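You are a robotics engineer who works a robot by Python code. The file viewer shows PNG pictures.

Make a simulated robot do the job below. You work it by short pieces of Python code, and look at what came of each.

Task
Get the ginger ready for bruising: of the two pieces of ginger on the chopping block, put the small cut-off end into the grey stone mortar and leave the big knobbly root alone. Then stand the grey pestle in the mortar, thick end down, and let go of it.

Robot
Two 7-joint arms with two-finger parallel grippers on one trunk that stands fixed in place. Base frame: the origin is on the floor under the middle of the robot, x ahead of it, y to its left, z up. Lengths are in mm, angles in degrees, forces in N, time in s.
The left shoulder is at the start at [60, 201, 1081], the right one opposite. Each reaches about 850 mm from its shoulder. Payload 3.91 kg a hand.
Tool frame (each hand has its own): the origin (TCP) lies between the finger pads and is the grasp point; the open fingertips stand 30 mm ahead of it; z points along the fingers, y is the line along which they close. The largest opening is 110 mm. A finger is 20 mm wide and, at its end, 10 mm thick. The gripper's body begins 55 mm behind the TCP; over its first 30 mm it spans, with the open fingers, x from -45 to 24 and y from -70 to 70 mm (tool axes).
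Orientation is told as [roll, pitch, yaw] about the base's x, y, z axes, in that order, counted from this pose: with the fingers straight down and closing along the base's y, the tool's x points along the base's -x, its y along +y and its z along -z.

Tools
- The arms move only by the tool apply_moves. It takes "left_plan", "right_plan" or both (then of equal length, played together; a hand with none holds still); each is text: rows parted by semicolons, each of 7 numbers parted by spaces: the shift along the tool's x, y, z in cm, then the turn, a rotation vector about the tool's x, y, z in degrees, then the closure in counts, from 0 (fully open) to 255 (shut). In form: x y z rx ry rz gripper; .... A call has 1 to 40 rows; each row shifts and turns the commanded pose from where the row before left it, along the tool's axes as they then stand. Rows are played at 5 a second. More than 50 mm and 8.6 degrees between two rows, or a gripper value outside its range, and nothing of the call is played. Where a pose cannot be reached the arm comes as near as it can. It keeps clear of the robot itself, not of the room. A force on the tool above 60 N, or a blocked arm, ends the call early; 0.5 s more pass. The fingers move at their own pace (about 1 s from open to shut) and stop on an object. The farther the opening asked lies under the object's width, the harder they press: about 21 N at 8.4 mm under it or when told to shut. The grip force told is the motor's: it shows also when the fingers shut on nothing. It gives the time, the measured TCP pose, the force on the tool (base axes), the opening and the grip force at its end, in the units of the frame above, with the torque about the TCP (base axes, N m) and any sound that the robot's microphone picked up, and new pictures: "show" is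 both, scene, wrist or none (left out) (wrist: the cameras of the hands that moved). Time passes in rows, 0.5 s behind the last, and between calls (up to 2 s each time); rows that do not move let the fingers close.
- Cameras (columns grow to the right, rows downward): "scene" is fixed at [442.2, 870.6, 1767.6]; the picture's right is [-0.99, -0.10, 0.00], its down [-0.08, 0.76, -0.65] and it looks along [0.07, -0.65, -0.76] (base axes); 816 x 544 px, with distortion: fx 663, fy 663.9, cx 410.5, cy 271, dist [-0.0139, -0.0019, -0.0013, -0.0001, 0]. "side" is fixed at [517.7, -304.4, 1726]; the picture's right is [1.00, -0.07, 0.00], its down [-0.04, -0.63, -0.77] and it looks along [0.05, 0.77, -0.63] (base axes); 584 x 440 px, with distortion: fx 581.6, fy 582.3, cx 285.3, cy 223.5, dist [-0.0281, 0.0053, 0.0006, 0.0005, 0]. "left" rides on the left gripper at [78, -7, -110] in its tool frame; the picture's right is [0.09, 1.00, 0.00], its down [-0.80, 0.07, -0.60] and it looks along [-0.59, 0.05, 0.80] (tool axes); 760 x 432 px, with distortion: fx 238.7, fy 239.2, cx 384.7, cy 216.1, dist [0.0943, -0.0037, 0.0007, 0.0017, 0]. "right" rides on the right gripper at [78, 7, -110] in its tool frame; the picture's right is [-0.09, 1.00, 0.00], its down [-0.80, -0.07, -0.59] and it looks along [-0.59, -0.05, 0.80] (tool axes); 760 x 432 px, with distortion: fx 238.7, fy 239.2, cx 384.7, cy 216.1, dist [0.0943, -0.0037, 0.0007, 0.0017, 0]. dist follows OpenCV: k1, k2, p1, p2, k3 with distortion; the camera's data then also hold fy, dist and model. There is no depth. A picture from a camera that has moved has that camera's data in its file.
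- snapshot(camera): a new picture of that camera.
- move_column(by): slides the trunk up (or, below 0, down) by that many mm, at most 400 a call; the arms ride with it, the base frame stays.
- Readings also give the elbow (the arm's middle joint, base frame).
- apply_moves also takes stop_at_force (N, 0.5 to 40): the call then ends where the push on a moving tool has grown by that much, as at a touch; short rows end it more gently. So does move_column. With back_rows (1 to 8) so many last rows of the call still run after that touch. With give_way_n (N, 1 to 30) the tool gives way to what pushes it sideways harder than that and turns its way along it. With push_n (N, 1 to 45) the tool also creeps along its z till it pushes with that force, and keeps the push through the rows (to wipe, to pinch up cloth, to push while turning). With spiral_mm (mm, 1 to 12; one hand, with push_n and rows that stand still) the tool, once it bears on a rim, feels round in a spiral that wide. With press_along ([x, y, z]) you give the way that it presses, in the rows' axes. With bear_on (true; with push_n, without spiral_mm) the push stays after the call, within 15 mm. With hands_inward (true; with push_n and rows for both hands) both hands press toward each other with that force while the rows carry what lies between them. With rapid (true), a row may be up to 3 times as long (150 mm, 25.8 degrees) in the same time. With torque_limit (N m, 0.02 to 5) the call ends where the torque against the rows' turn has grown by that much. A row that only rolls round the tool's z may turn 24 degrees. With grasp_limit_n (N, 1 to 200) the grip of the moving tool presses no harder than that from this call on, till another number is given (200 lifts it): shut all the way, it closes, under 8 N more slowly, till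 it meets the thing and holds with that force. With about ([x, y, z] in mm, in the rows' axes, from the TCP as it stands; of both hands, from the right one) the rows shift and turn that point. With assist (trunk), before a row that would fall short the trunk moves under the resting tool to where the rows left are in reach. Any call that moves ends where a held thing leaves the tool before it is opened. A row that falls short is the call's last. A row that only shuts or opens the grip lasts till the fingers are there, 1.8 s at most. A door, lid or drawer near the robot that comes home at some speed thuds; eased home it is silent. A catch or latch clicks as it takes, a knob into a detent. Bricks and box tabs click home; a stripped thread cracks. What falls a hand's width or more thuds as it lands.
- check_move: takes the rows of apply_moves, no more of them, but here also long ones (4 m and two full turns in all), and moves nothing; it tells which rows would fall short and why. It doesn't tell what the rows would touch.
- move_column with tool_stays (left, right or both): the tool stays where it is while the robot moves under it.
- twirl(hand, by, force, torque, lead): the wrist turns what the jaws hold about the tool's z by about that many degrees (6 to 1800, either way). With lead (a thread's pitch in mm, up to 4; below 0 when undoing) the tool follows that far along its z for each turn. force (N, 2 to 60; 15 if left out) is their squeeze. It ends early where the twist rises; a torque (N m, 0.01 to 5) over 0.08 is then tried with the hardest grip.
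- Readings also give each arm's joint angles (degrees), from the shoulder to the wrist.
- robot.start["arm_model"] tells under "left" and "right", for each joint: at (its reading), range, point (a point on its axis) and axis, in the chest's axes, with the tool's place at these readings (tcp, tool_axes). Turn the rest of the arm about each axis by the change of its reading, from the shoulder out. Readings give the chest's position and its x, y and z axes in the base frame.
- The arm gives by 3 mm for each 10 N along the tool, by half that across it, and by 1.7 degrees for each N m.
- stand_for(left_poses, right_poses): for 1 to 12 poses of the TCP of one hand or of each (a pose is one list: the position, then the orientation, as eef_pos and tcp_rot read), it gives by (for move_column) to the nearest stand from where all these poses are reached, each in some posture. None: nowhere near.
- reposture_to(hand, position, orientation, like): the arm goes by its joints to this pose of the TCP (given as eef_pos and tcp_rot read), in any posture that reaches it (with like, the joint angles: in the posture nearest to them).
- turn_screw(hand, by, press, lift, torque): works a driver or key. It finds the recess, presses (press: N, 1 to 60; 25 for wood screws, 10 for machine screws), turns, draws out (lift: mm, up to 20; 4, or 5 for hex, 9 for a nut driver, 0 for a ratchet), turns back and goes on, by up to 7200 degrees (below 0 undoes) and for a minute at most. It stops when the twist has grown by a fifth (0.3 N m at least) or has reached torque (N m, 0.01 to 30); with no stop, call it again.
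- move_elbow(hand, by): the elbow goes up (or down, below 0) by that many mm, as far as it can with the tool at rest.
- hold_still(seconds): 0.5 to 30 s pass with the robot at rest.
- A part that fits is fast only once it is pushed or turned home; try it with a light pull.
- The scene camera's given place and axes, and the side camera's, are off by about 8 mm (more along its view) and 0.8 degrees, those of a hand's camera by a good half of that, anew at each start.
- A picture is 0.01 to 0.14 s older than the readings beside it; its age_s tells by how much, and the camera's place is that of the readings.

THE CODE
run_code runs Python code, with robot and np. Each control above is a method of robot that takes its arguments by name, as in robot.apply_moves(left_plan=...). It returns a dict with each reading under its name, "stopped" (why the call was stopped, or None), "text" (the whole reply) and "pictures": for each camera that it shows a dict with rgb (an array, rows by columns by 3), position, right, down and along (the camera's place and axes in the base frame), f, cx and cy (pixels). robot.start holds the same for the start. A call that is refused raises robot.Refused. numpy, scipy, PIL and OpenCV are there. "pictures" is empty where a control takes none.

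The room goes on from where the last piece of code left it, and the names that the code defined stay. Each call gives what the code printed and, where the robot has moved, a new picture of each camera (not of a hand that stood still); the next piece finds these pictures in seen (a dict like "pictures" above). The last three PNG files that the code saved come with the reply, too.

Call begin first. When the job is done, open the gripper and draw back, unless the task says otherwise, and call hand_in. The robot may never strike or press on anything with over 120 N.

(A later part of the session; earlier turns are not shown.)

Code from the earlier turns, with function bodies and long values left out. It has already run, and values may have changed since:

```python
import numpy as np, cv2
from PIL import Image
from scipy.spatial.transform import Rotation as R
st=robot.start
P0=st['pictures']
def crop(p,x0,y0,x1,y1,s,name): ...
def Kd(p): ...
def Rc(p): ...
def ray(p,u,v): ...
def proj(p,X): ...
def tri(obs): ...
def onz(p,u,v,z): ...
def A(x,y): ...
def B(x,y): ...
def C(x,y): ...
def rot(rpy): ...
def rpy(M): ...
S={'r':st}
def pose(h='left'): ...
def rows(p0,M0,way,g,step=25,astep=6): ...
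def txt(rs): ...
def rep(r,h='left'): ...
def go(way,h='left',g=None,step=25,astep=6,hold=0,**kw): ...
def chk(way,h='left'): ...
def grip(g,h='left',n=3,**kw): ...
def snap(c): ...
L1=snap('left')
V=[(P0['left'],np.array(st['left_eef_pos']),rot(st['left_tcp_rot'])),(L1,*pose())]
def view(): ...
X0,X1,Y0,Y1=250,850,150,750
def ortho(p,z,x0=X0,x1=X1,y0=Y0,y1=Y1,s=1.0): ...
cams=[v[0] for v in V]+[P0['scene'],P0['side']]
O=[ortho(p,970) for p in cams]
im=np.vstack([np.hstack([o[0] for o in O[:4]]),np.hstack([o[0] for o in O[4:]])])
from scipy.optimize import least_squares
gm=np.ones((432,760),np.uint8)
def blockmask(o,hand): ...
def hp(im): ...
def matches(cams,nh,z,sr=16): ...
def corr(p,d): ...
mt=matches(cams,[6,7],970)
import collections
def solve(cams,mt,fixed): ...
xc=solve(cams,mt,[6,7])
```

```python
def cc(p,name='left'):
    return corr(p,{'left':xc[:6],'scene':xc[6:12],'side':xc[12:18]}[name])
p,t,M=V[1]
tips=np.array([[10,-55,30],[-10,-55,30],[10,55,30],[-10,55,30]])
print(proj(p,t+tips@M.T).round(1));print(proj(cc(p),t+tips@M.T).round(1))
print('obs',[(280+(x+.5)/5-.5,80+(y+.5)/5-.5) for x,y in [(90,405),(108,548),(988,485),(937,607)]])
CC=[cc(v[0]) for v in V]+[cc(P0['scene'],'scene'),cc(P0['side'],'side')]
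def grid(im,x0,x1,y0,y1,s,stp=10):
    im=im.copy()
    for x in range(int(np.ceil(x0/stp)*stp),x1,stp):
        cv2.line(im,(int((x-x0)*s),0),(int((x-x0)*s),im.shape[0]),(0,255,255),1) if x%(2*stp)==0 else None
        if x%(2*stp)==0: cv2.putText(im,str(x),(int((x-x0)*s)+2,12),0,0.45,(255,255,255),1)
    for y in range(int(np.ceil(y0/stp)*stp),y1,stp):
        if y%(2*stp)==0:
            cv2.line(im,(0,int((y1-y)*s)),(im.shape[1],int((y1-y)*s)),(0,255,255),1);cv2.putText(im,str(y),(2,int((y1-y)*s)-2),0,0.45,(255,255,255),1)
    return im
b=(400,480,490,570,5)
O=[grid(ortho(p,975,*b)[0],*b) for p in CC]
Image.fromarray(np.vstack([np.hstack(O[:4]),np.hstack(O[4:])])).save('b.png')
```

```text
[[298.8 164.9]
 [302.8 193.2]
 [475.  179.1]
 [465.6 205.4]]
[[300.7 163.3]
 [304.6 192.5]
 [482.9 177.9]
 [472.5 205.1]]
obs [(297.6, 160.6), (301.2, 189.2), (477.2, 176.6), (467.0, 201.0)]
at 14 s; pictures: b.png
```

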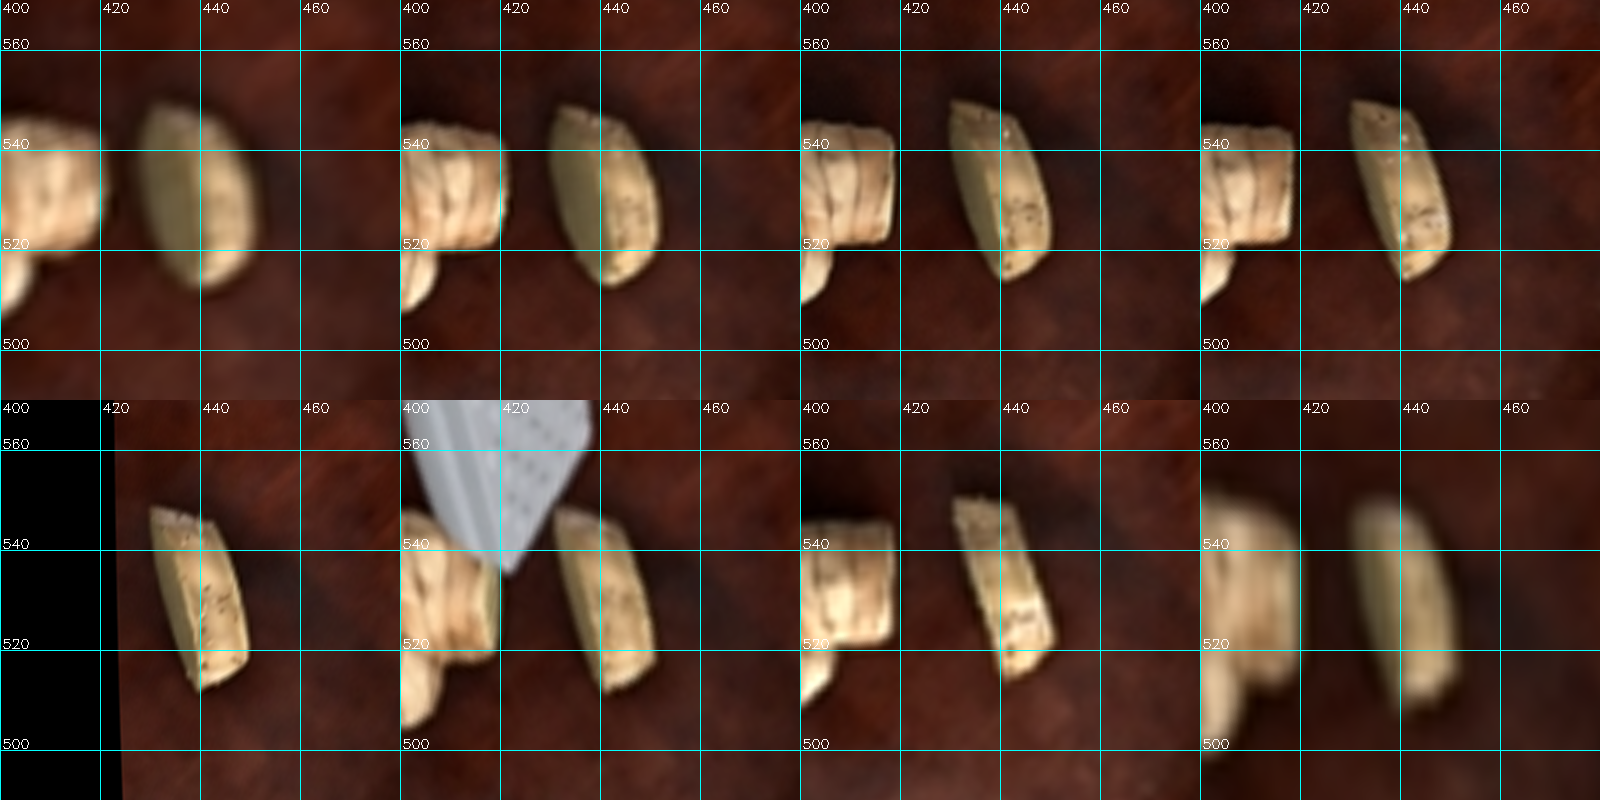

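View /workdir/runs/start0/b.png

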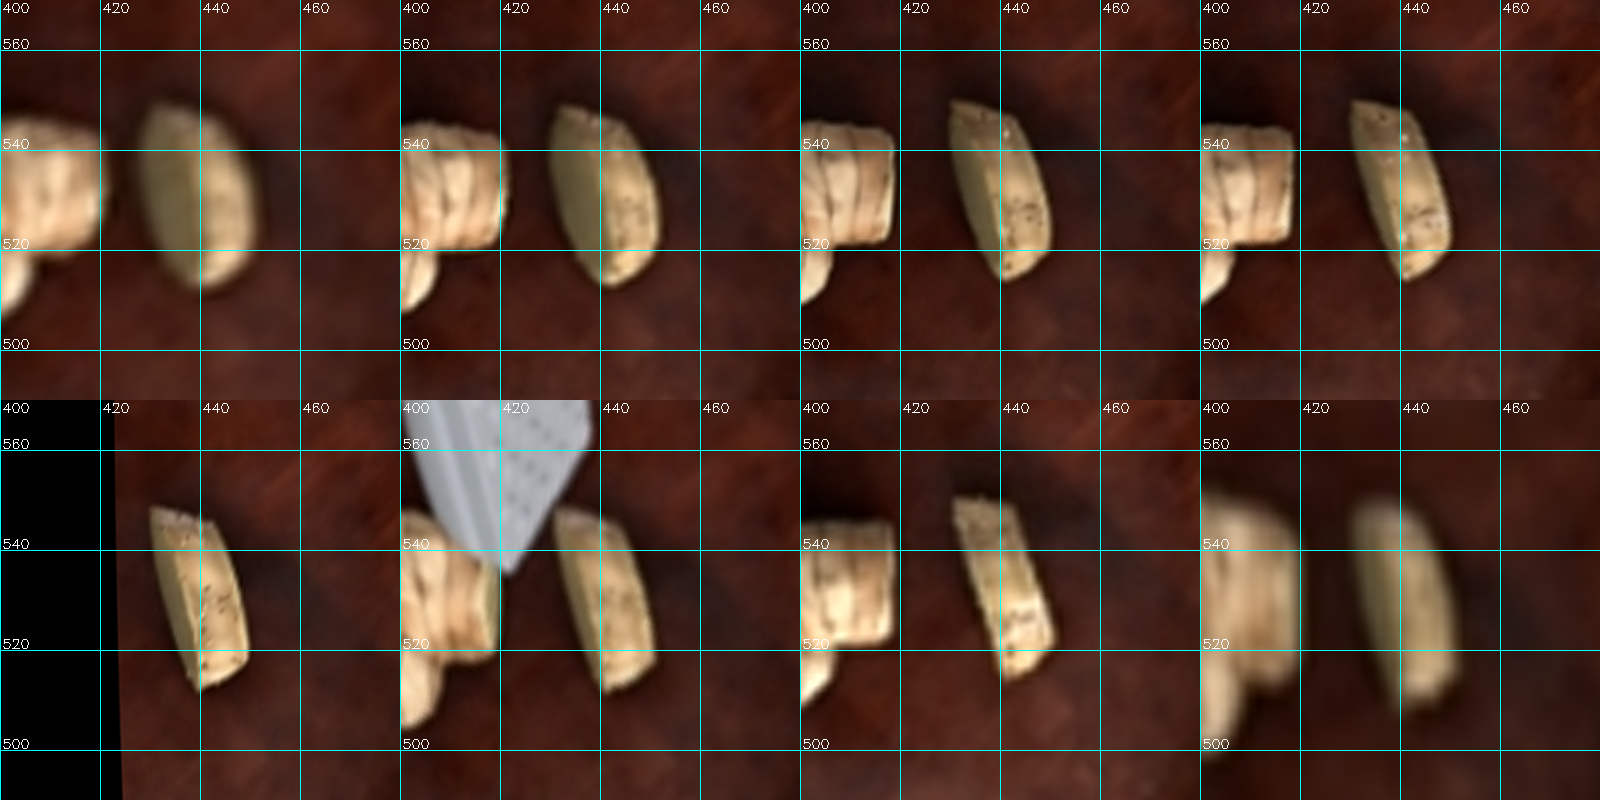

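```python
r=rep(robot.move_column(by=55)); print(r['chest position'],r['trunk travel left (down, up)'])
w=[([600,360,1170],rot([0,-10,10])),([690,320,1150],rot([0,-22,10]))]
chk(w)
```

```text
t 15.3 stop None | [489.5, 461.8, 1153.3] [0.0, 0.5, 59.9] F [-0.3, 0.5, 0.1] T [0.04, -0.06, -0.02] gap 110.0 0.0 q [8.7, 26.9, -20.9, 64.7, -8.4, 81.1, 33.9] el [208.7, 324.6, 1406.8]
[2.1, 0.6, 1133.8] [-580.0, 10.0]
every row is in reach
at 15 s; pictures: scene, right, left, side
```

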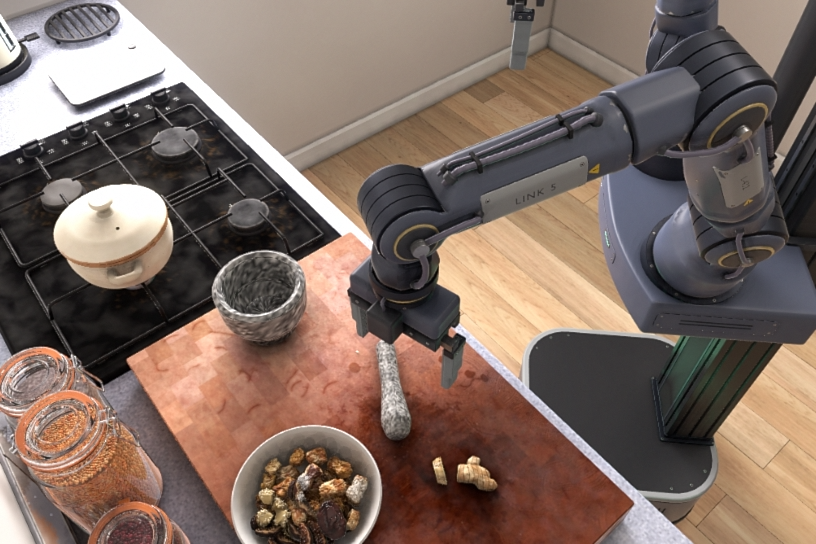

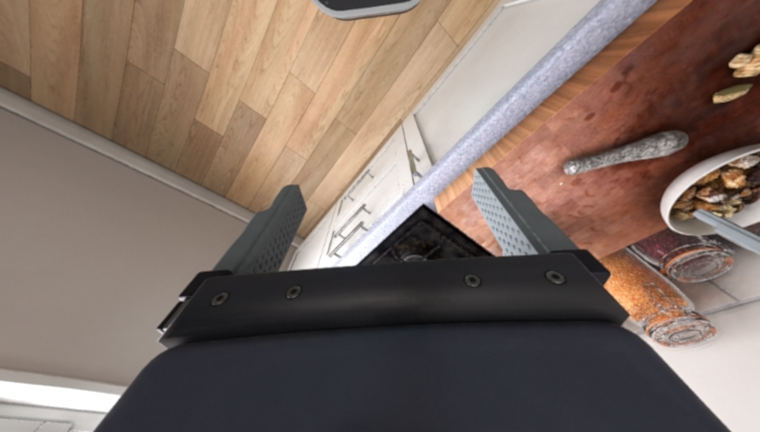

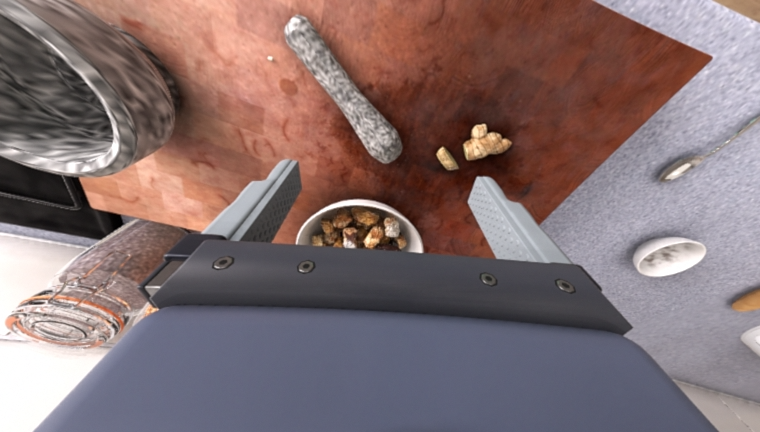

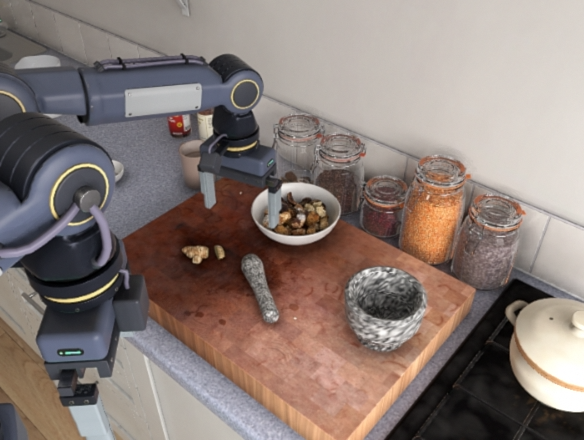

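```python
view()
chk([([330,-200,1290],rot([0,0,0]))],'right')
go([([330,-200,1290],rot([0,0,0]))],'right')
go([([620,350,1170],rot([0,-10,10]))],hold=1);view()
go([([700,320,1160],rot([0,-20,10]))],hold=1);view()
crop(V[-1][0],230,0,540,260,4,'a.png');crop(V[-2][0],200,60,510,290,4,'b.png')
```

```text
every row is in reach
t 18.7 stop None | [327.5, -202.5, 1290.2] [-0.1, 0.2, 0.0] F [0.2, -0.1, -0.3] T [0.0, 0.01, -0.02] gap 110.0 0.0 q [-34.0, -3.2, -8.7, 92.7, -18.8, 99.0, 23.7] el [44.5, -325.5, 1448.2]
t 21.8 stop None | [619.4, 353.1, 1169.0] [0.1, -10.1, 10.2] F [0.5, -0.3, -0.1] T [0.01, 0.02, 0.01] gap 110.0 0.1 q [1.7, 39.2, -9.3, 49.3, -14.4, 78.5, 1.3] el [274.3, 293.7, 1378.9]
t 23.7 stop None | [700.9, 318.9, 1160.5] [0.0, -20.0, 10.0] F [0.0, -0.5, -0.1] T [0.01, 0.01, -0.02] gap 110.0 0.0 q [-0.5, 50.2, -8.8, 35.4, -14.7, 72.8, 4.2] el [320.9, 273.2, 1337.5]
at 24 s; pictures: scene, right, left, side, a.png, b.png
```

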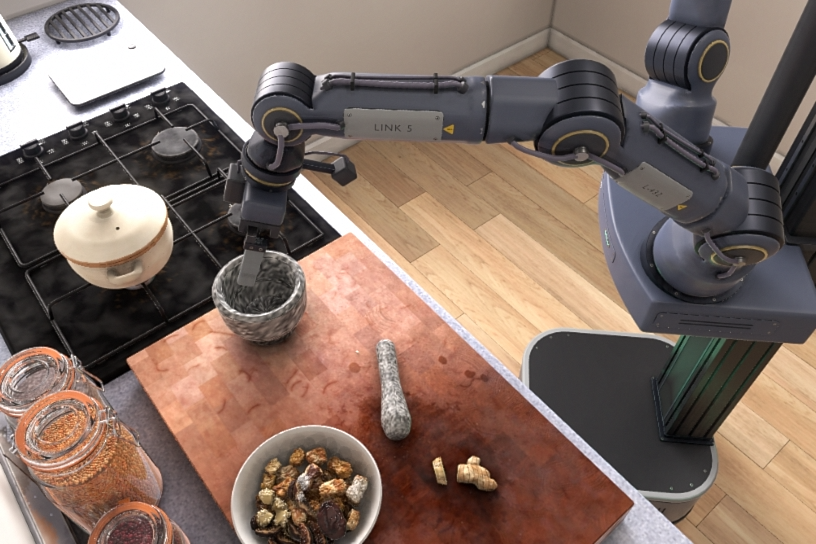

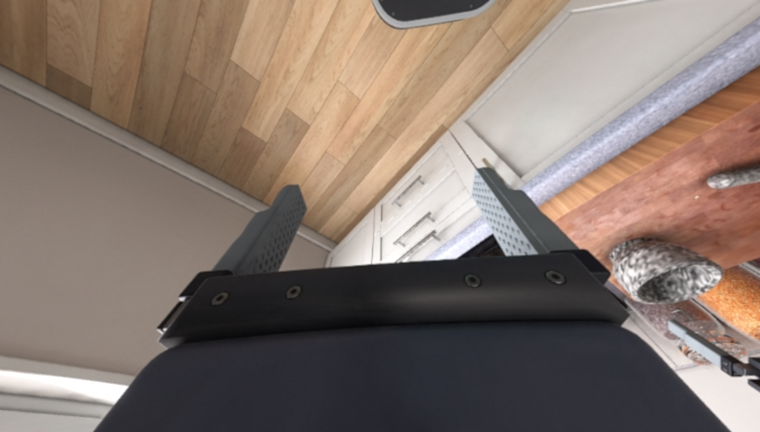

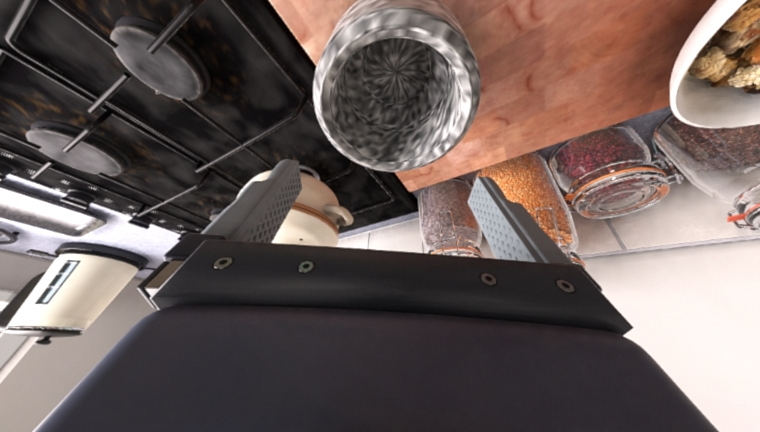

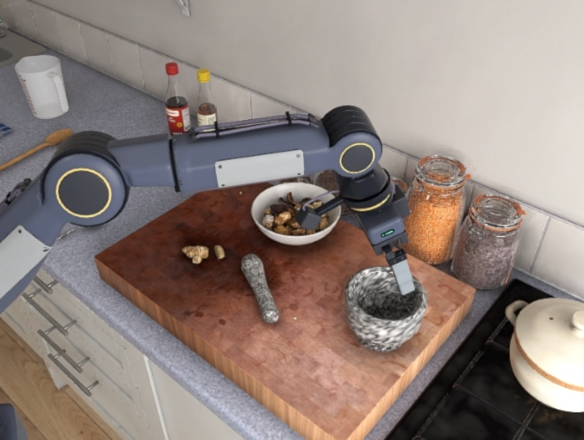

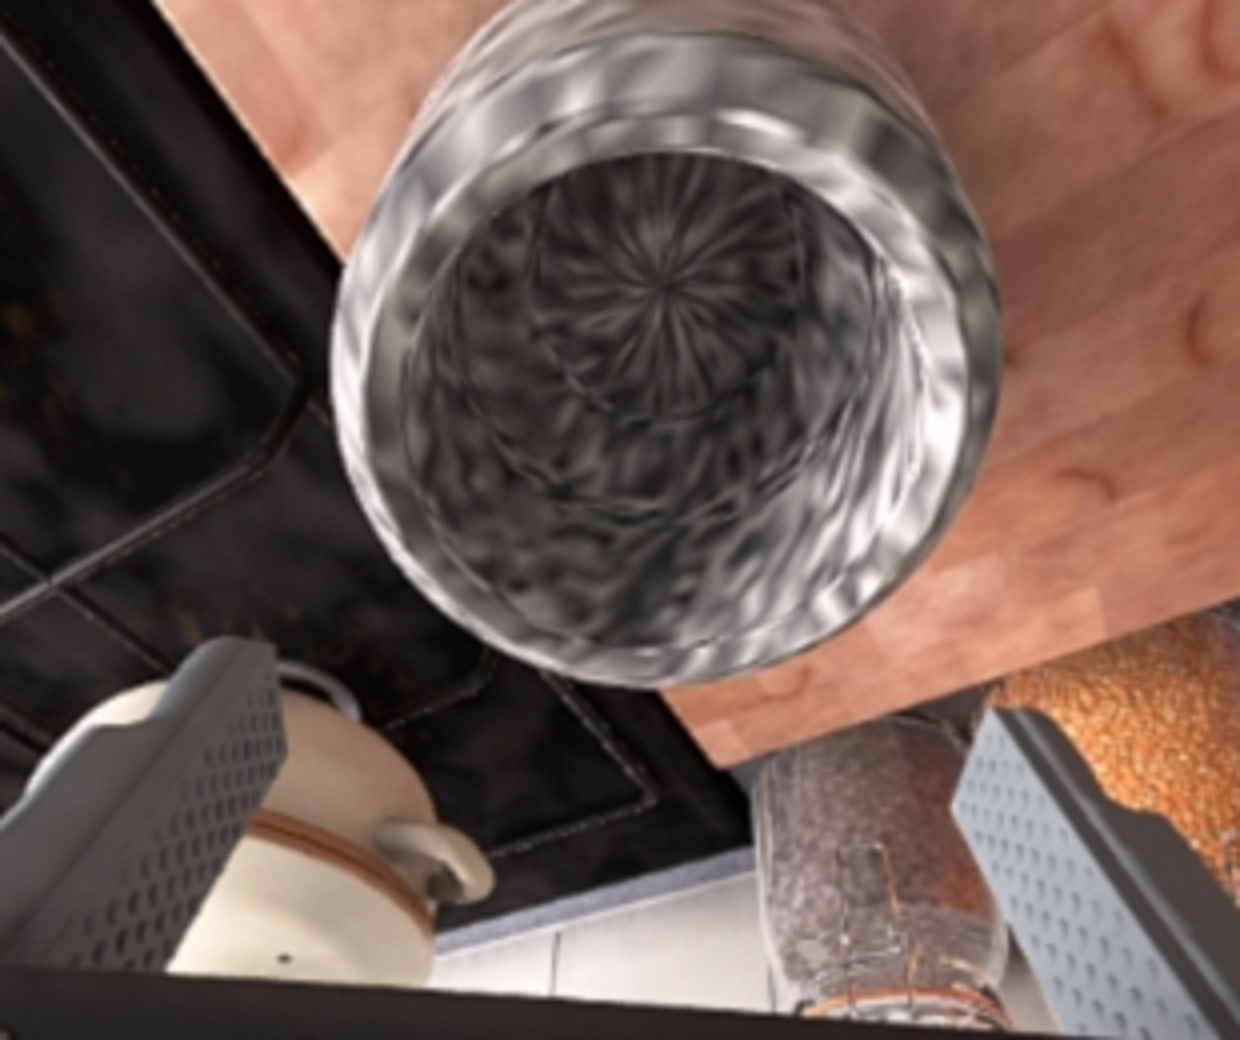

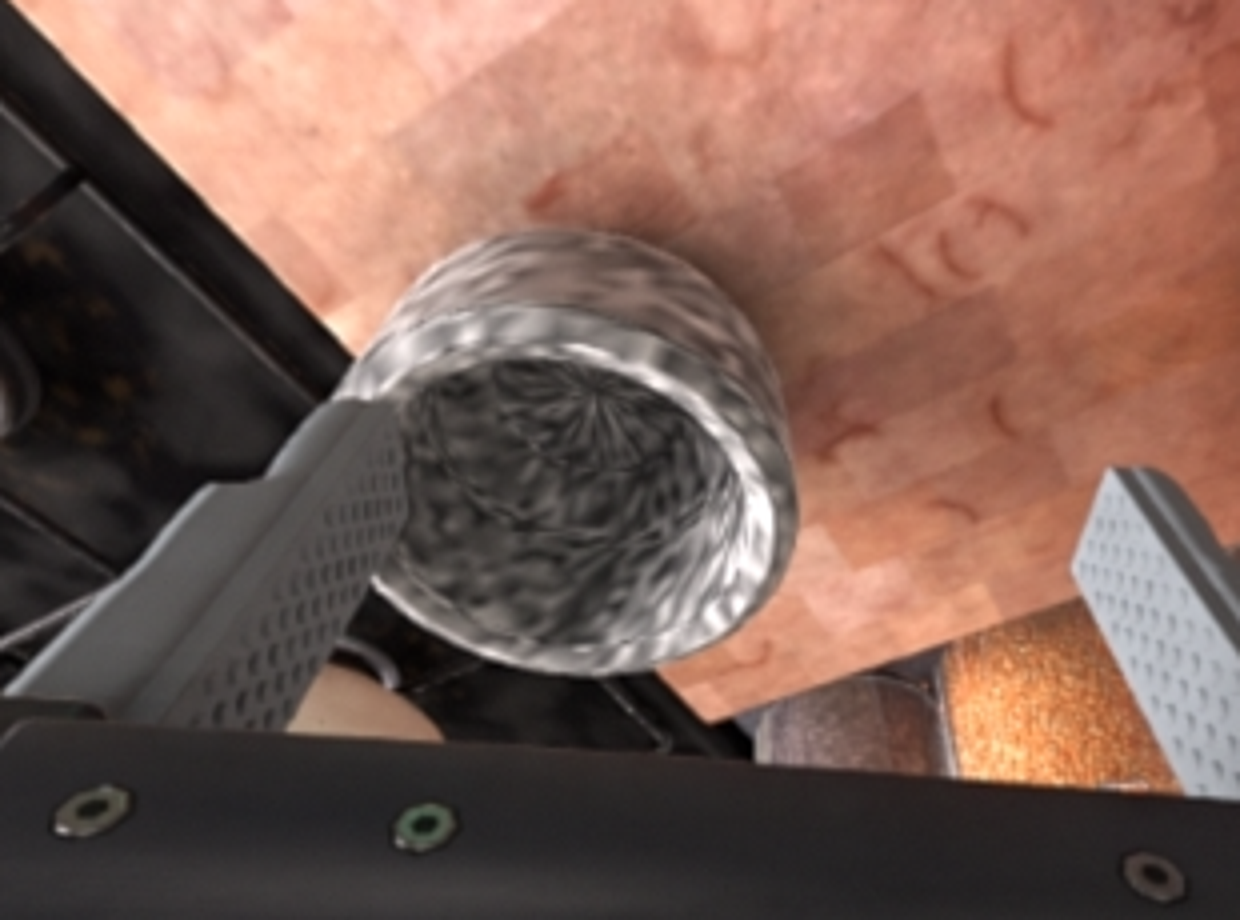

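```python
cams=[v[0] for v in V]+[P0['scene'],P0['side']]; n=len(V)
mt=matches(cams,[n,n+1],965,sr=20);print(len(mt)); xc=solve(cams,mt,[n,n+1])
pa,pb=cc(V[-1][0]),cc(V[-2][0]);ps,pd=cc(P0['scene'],'scene'),cc(P0['side'],'side')
Aa=lambda x,y:(pa,230+(x+.5)/4-.5,(y+.5)/4-.5)
Bb=lambda x,y:(pb,200+(x+.5)/4-.5,60+(y+.5)/4-.5)
As=lambda x,y:(ps,)+A(x,y)[1:]
Bs=lambda x,y:(pd,)+B(x,y)[1:]
print('floor',tri([Aa(666,288),Bb(598,392)]))
def fitc(obs,x0,fix=None):
    def res(x):
        c=x[:2] if fix is None else fix
        return [np.linalg.norm(onz(*o,x[2])[:2]-c)-x[3] for o in obs]
    s=least_squares(res,x0);print(s.x.round(1),np.round(s.fun,1));return s.x
inner=[Aa(*q) for q in [(660,151),(540,183),(440,290),(402,420),(450,555),(540,625),(650,645),(800,600),(900,480),(915,350),(860,235),(770,168)]]+[Bb(*q) for q in [(530,358),(440,380),(640,378),(720,440),(745,520),(700,605),(580,643),(470,615)]]+[As(*q) for q in [(300,108),(190,145),(130,240),(240,335),(350,310),(420,215)]]
m=fitc(inner,[710,315,1060,48])
mid=[Aa(*q) for q in [(458,300),(490,430),(560,490),(660,515),(780,480),(860,380)]]+[Bb(*q) for q in [(440,440),(480,505),(570,533),(680,505)]]+[As(*q) for q in [(190,250),(240,205),(320,190)]]
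fitc(mid,[710,315,1020,40],m[:2])
low=[Aa(*q) for q in [(535,270),(560,365),(620,410),(690,415),(770,360),(802,270)]]+[Bb(*q) for q in [(520,420),(560,460),(620,470)]]
fitc(low,[710,315,1000,25],m[:2])
b=(630,790,240,400,3)
O=[grid(ortho(p,m[2]+2,*b)[0],*b) for p in [pa,pb,ps,pd]]
Image.fromarray(np.hstack(O)).save('a.png')
```

```text
2784
[-2.9400e+00  3.5400e+00 -7.0000e-02 -1.8000e-01  2.4000e-01 -2.6000e-01
 -4.4900e+00  6.2000e-01 -1.6120e+01 -2.5000e-01  2.2000e-01 -8.0000e-02
 -3.2300e+00 -3.1500e+00  2.9900e+00 -0.0000e+00 -1.7000e-01  2.7000e-01
  9.7223e+02] 0.4842971016548461
floor (array([712.9, 325. , 993.5]), [0.3, 0.3])
[ 711.1  322.6 1061.3   50.9] [-0.1 -0.3 -1.4  0.2  1.8  2.1  0.4 -0.3 -0.1  0.1  0.1  0.4  0.  -0.5
  1.3  1.4 -0.1 -1.2 -0.3  0.   0.3 -2.  -0.7 -0.1 -0.4 -0.9]
[  710.  -6098.5  1020.2    45.1] [-0.3  1.  -0.4 -0.7  1.6  2.5 -1.1  1.6 -3.7 -4.8 -0.   2.4  1.9]
[  710.  -8550.3   996.6    31.4] [-1.8 -0.3  0.3  1.3  1.8  1.8 -4.  -0.3  1.2]
at 24 s; pictures: a.png
```

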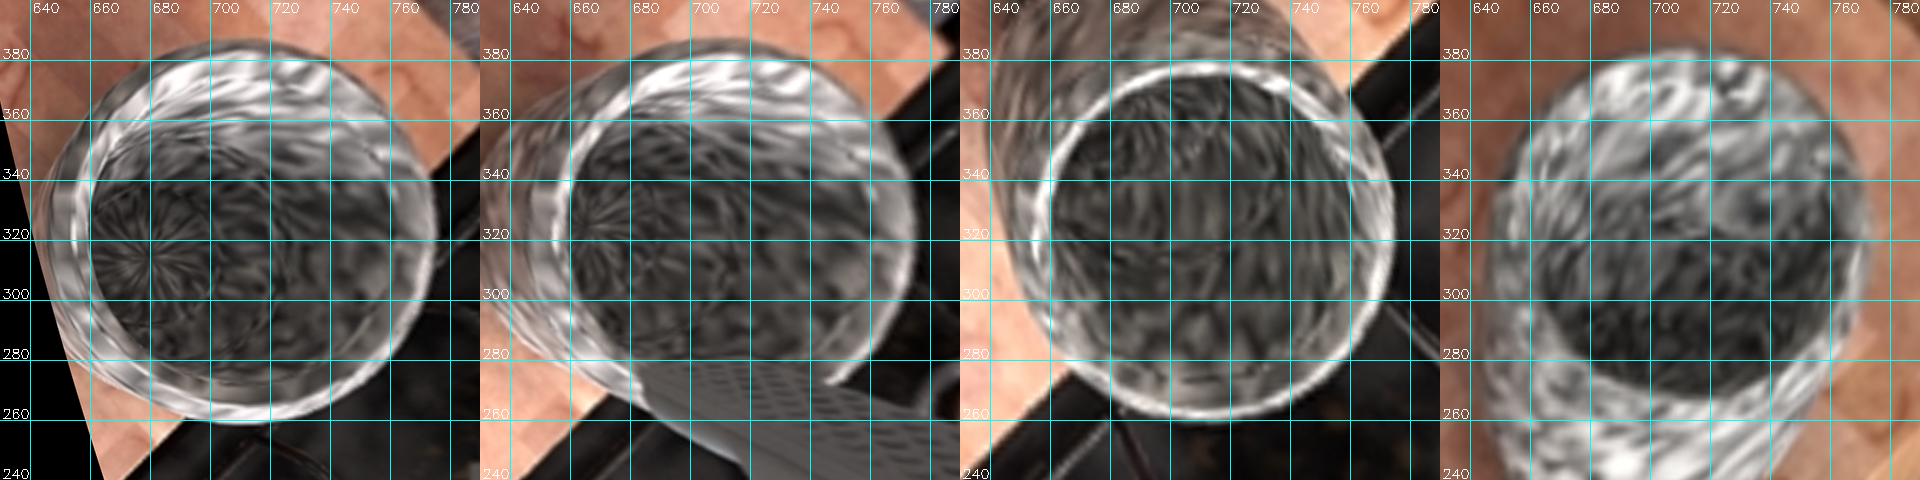

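```python
MC=np.array([711.,323.])
Mg=rot([0,0,16])
go([([600,400,1160],rot([0,-8,14])),([440,531,1110],Mg)],g=116,hold=1)
go([([440,531,1040],Mg)],step=12,hold=2);p=view()
crop(p,290,90,490,260,5,'a.png')
b=(400,480,490,570,6)
Image.fromarray(np.hstack([grid(ortho(cc(p),z,*b)[0],*b) for z in (976,982)])).save('b.png')
```

```text
t 27.8 stop None | [439.2, 531.0, 1110.5] [0.1, -0.2, 15.8] F [-1.1, 0.4, 1.1] T [-0.03, 0.03, 0.03] gap 59.7 0.0 q [24.1, 24.6, -13.8, 70.6, -10.9, 73.3, -18.3] el [188.3, 360.0, 1403.7]
t 29.4 stop None | [439.8, 532.3, 1040.2] [0.3, 0.4, 16.0] F [-0.4, 1.0, 0.1] T [0.0, -0.01, 0.01] gap 59.7 0.0 q [26.5, 29.5, -14.1, 75.6, -10.2, 63.7, -18.5] el [207.4, 371.9, 1384.4]
at 30 s; pictures: scene, left, side, a.png, b.png
```

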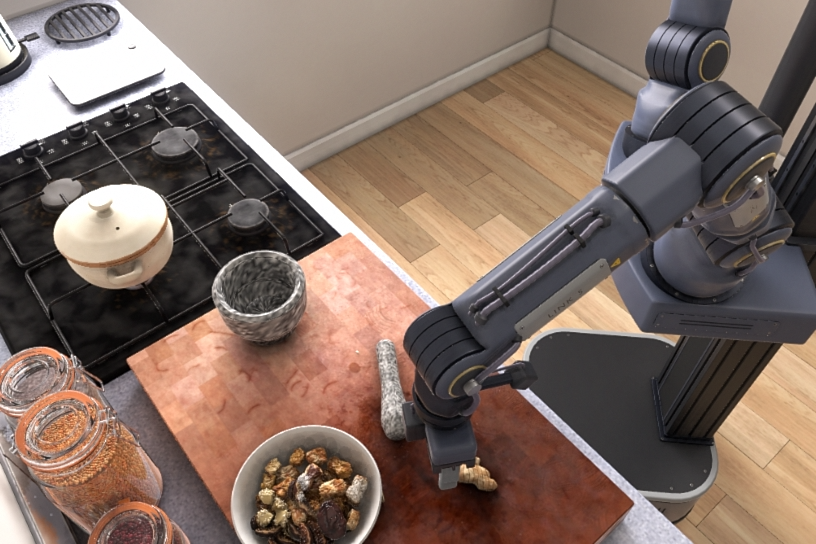

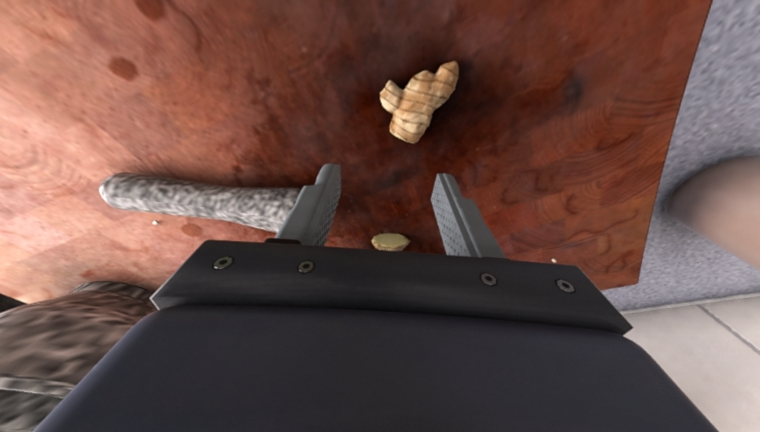

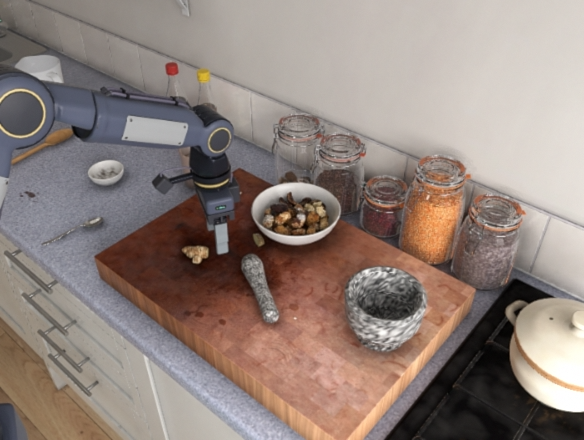

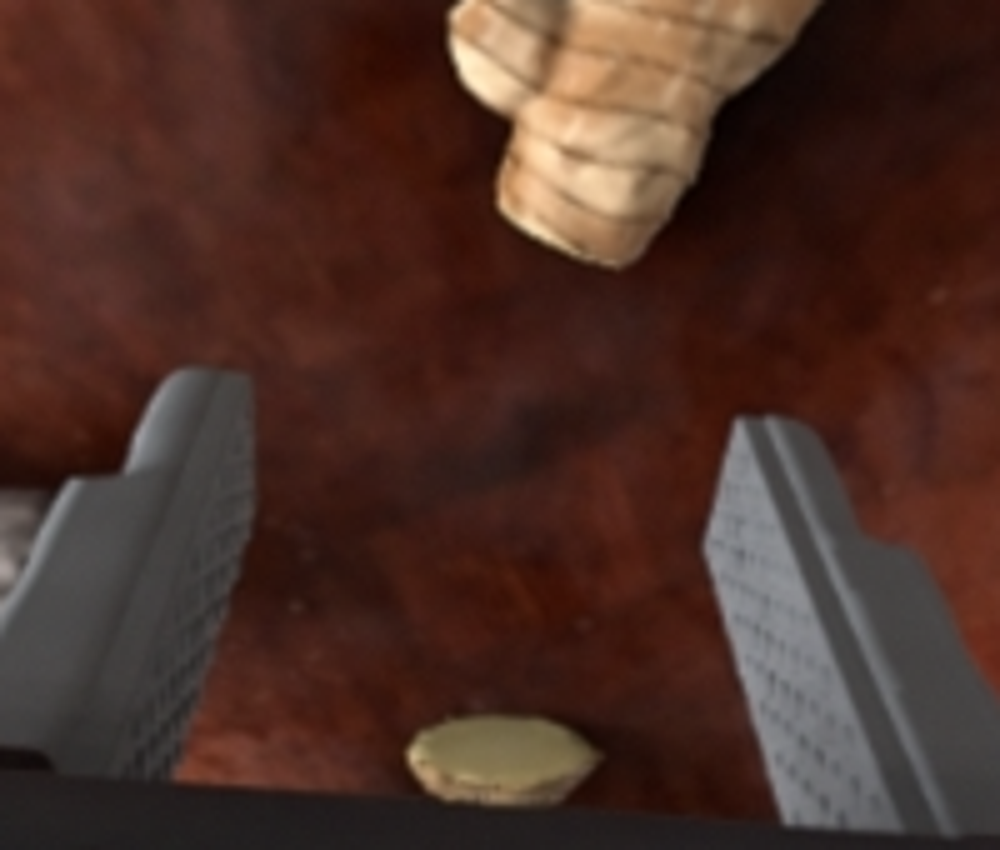

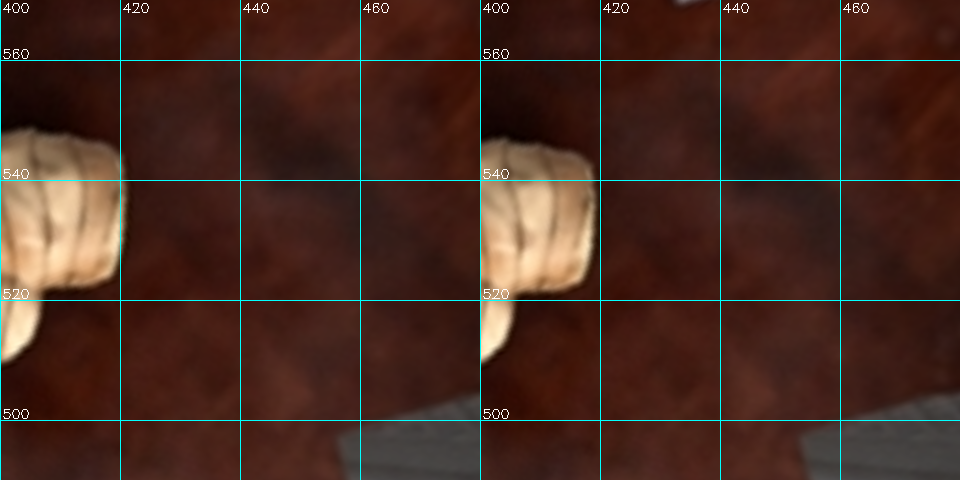

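```python
print(S['r']['text'])
go([([440,531,1110],Mg)],hold=1);view()
go([([490,520,1120],rot([0,0,30]))],hold=1);view()
s1=snap('scene');d1=snap('side')
crop(s1,300,380,520,544,5,'a.png');crop(d1,170,170,350,290,6,'b.png')
b=(440,600,480,640,3)
O=[grid(ortho(p,980,*b)[0],*b) for p in [cc(V[-3][0]),cc(V[-2][0]),cc(V[-1][0]),cc(d1,'side')]]
Image.fromarray(np.vstack([np.hstack(O[:2]),np.hstack(O[2:])])).save('c.png')
```

```text
t: 30.2
left_eef_pos: [439.8, 532.3, 1040.4]
left_tcp_rot: [0.3, 0.4, 16.0]
left_ft_force: [0.2, -1.0, 0.2]
left_mean force: [0.34, 0.0, 0.2]
left_torque: [-0.02, 0.0, 0.02]
left_finger_gap: 59.7
left_grasp_force: 0.0
left_joint angles: [26.4, 29.5, -14.1, 75.6, -10.2, 63.7, -18.5]
left_elbow: [209.1, 369.9, 1386.3]
right_eef_pos: [327.6, -202.3, 1290.2]
right_tcp_rot: [-0.1, 0.1, 0.0]
right_ft_force: [-0.1, -0.3, -0.3]
right_mean force: [0.28, 0.4, 0.06]
right_torque: [-0.02, 0.04, 0.05]
right_finger_gap: 110.0
right_grasp_force: 0.1
right_joint angles: [-34.0, -3.2, -8.7, 92.7, -18.8, 99.0, 23.7]
right_elbow: [43.8, -327.9, 1447.7]
trunk travel left (down, up): [-580.0, 10.0]
chest position: [1.9, 0.6, 1134.1]
chest axes: [[1.0, 0.0, -0.0014], [0.0, 1.0, -0.0006], [0.0014, 0.0006, 1.0]]
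t 31.4 stop None | [439.2, 531.4, 1108.9] [-0.3, -0.1, 15.9] F [0.8, 0.3, 0.5] T [-0.01, -0.01, -0.02] gap 59.7 0.0 q [24.3, 25.0, -13.8, 70.0, -10.4, 73.9, -18.5] el [191.4, 361.9, 1401.2]
t 32.8 stop None | [491.6, 517.6, 1120.5] [0.1, 0.3, 30.3] F [0.4, 0.2, 0.2] T [0.01, 0.0, 0.0] gap 59.7 0.1 q [19.9, 31.9, -15.6, 58.7, -8.9, 79.8, -1.3] el [227.9, 356.6, 1384.4]
at 33 s; pictures: scene, left, side, a.png, b.png, c.png
```

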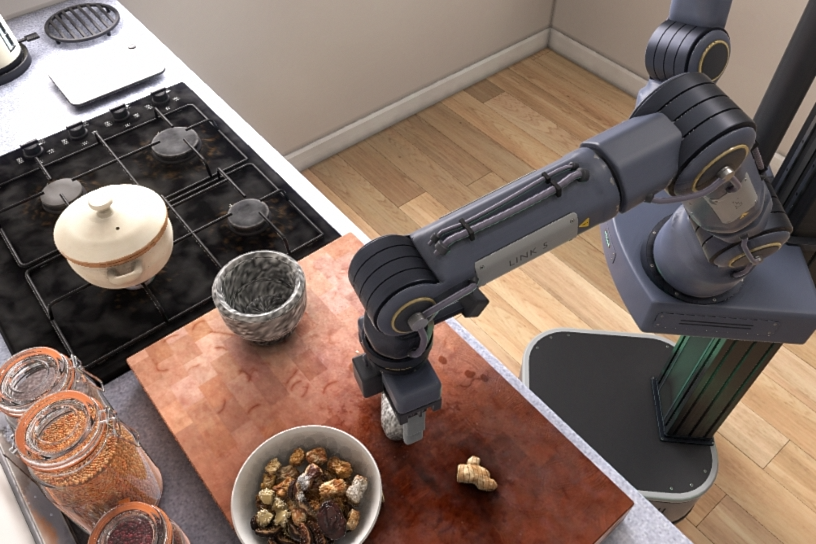

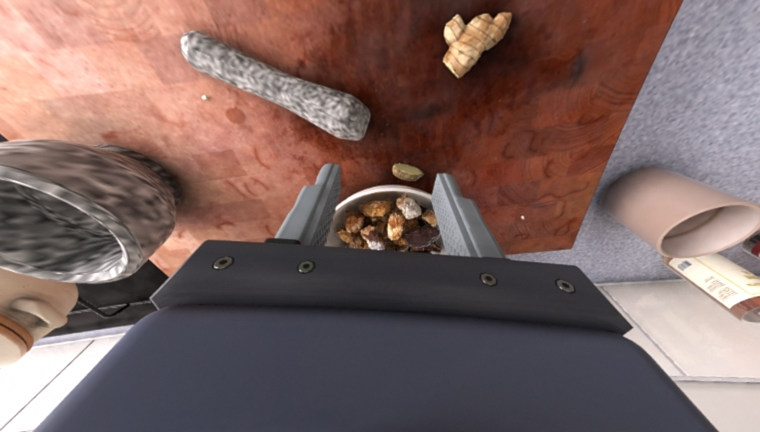

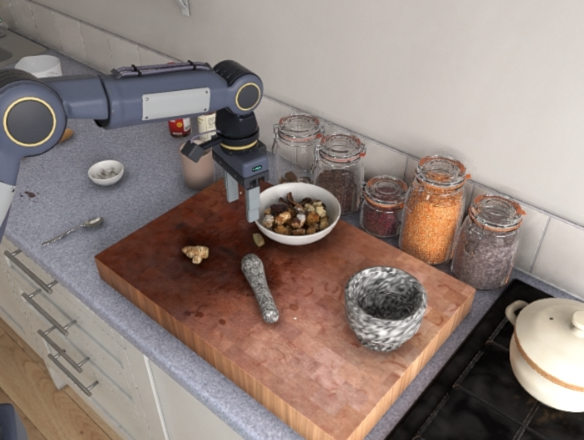

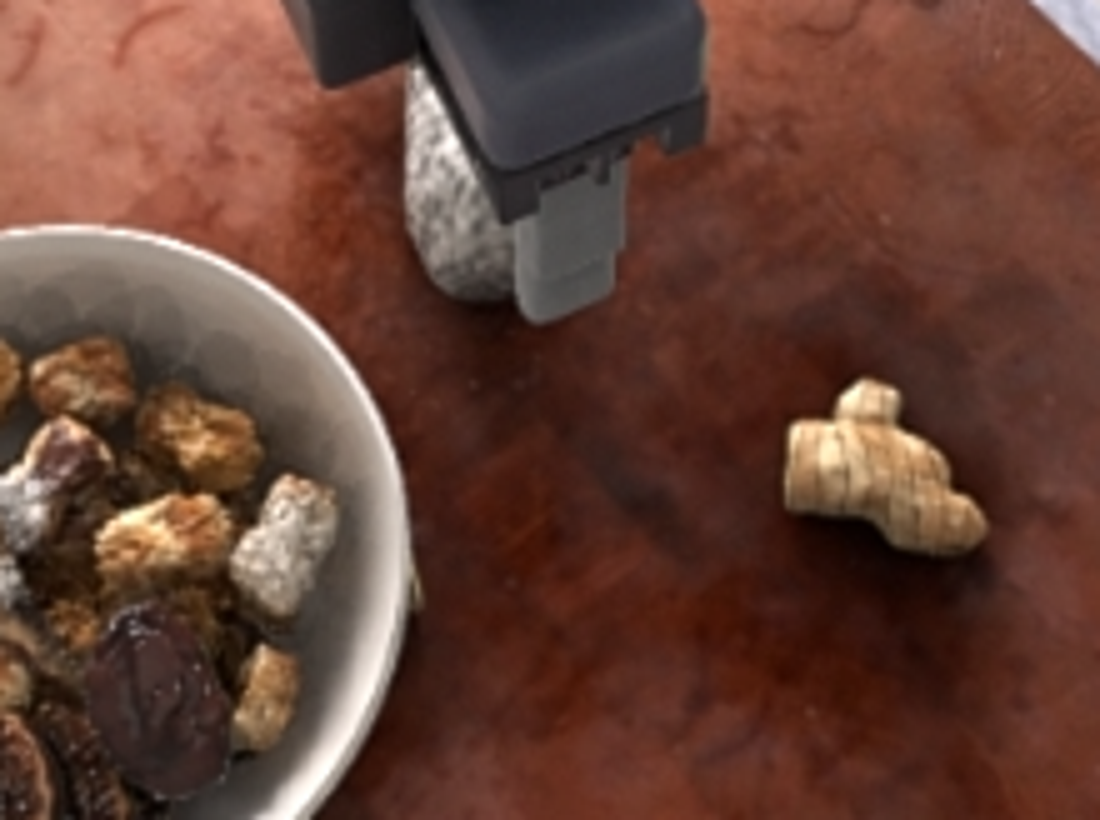

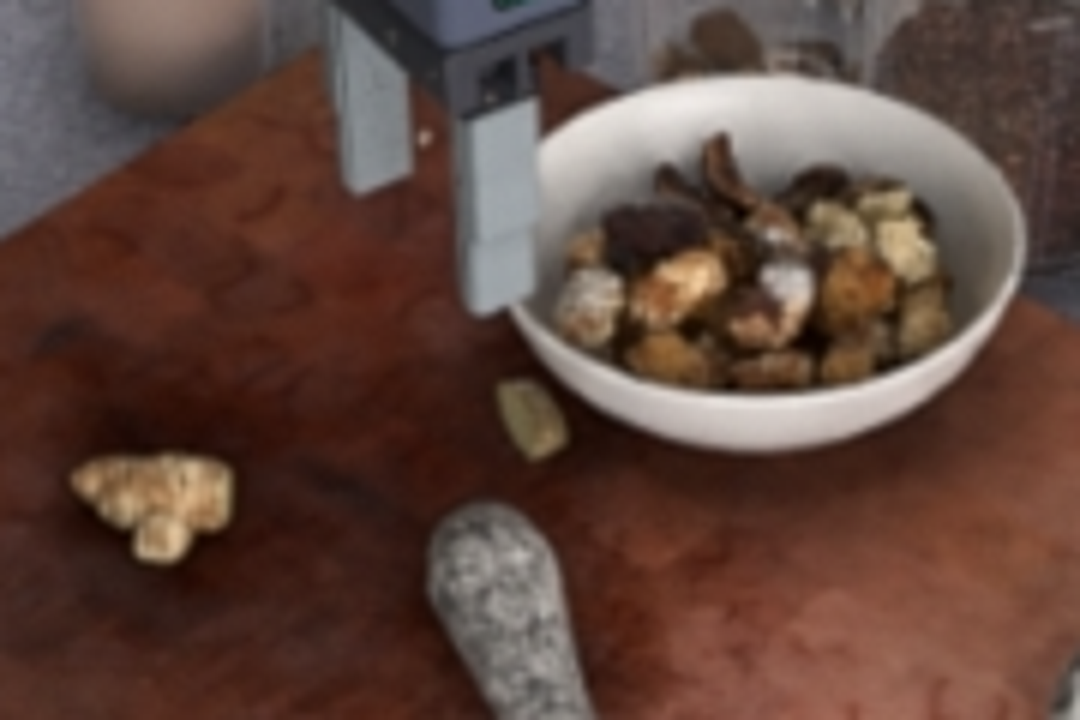

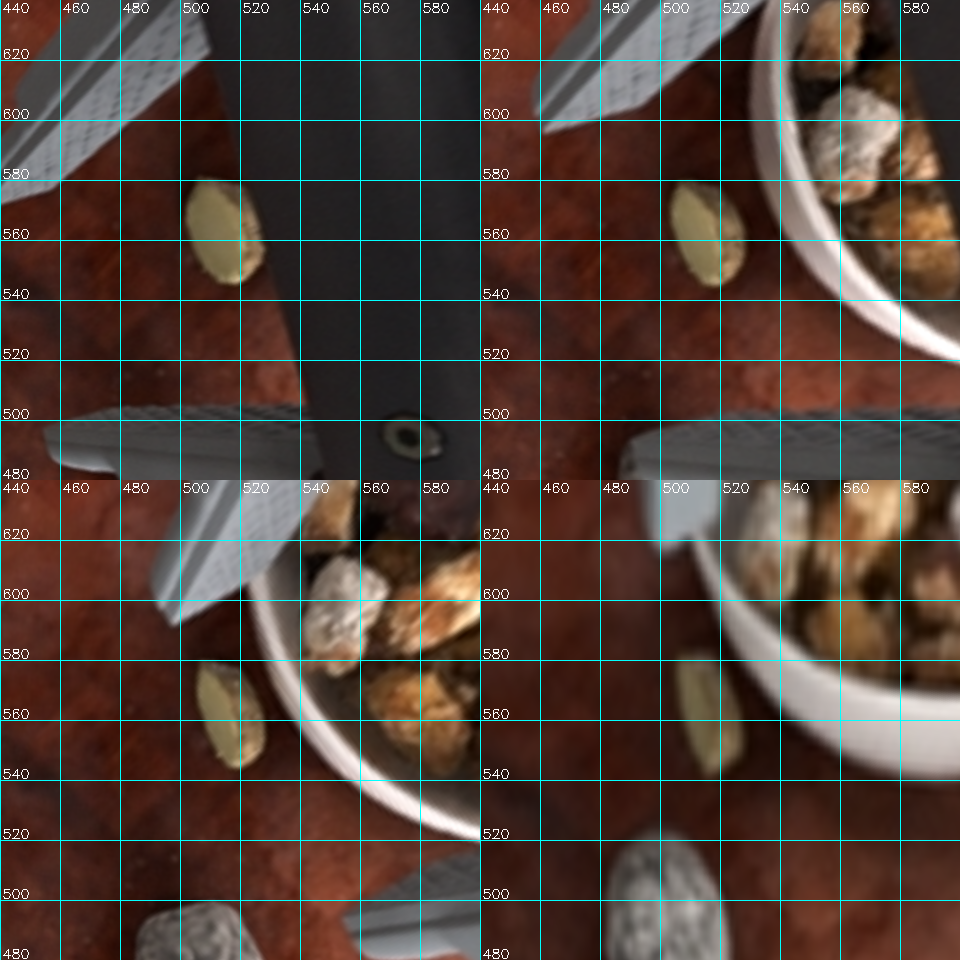

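```python
sa=lambda x,y:(cc(s1,'scene'),300+(x+.5)/5-.5,380+(y+.5)/5-.5)
sb=lambda x,y:(cc(d1,'side'),170+(x+.5)/6-.5,170+(y+.5)/6-.5)
obs=[sa(*q) for q in [(70,225),(200,247),(330,337),(400,470),(412,560),(385,700),(320,810)]]+[As(*q) for q in [(490,779),(330,820),(200,960),(165,1090)]]+[sb(*q) for q in [(760,73),(620,95),(930,120),(1027,240),(960,345),(770,400),(620,378),(520,312)]]
bw=fitc(obs,[600,600,1030,85])
b=(480,700,490,710,3)
O=[grid(ortho(p,bw[2],*b)[0],*b) for p in [cc(V[3][0]),cc(V[4][0]),cc(V[-1][0]),cc(d1,'side')]]
Image.fromarray(np.vstack([np.hstack(O[:2]),np.hstack(O[2:])])).save('c.png')
```

```text
[ 591.9  595.9 1028.    87. ] [-0.4  0.1  0.  -0.   0.2  0.6  0.9 -0.1  1.3 -0.1 -0.2  0.2  0.1 -2.4
  1.6  0.3 -1.  -0.6 -0.8]
at 33 s; pictures: c.png
```

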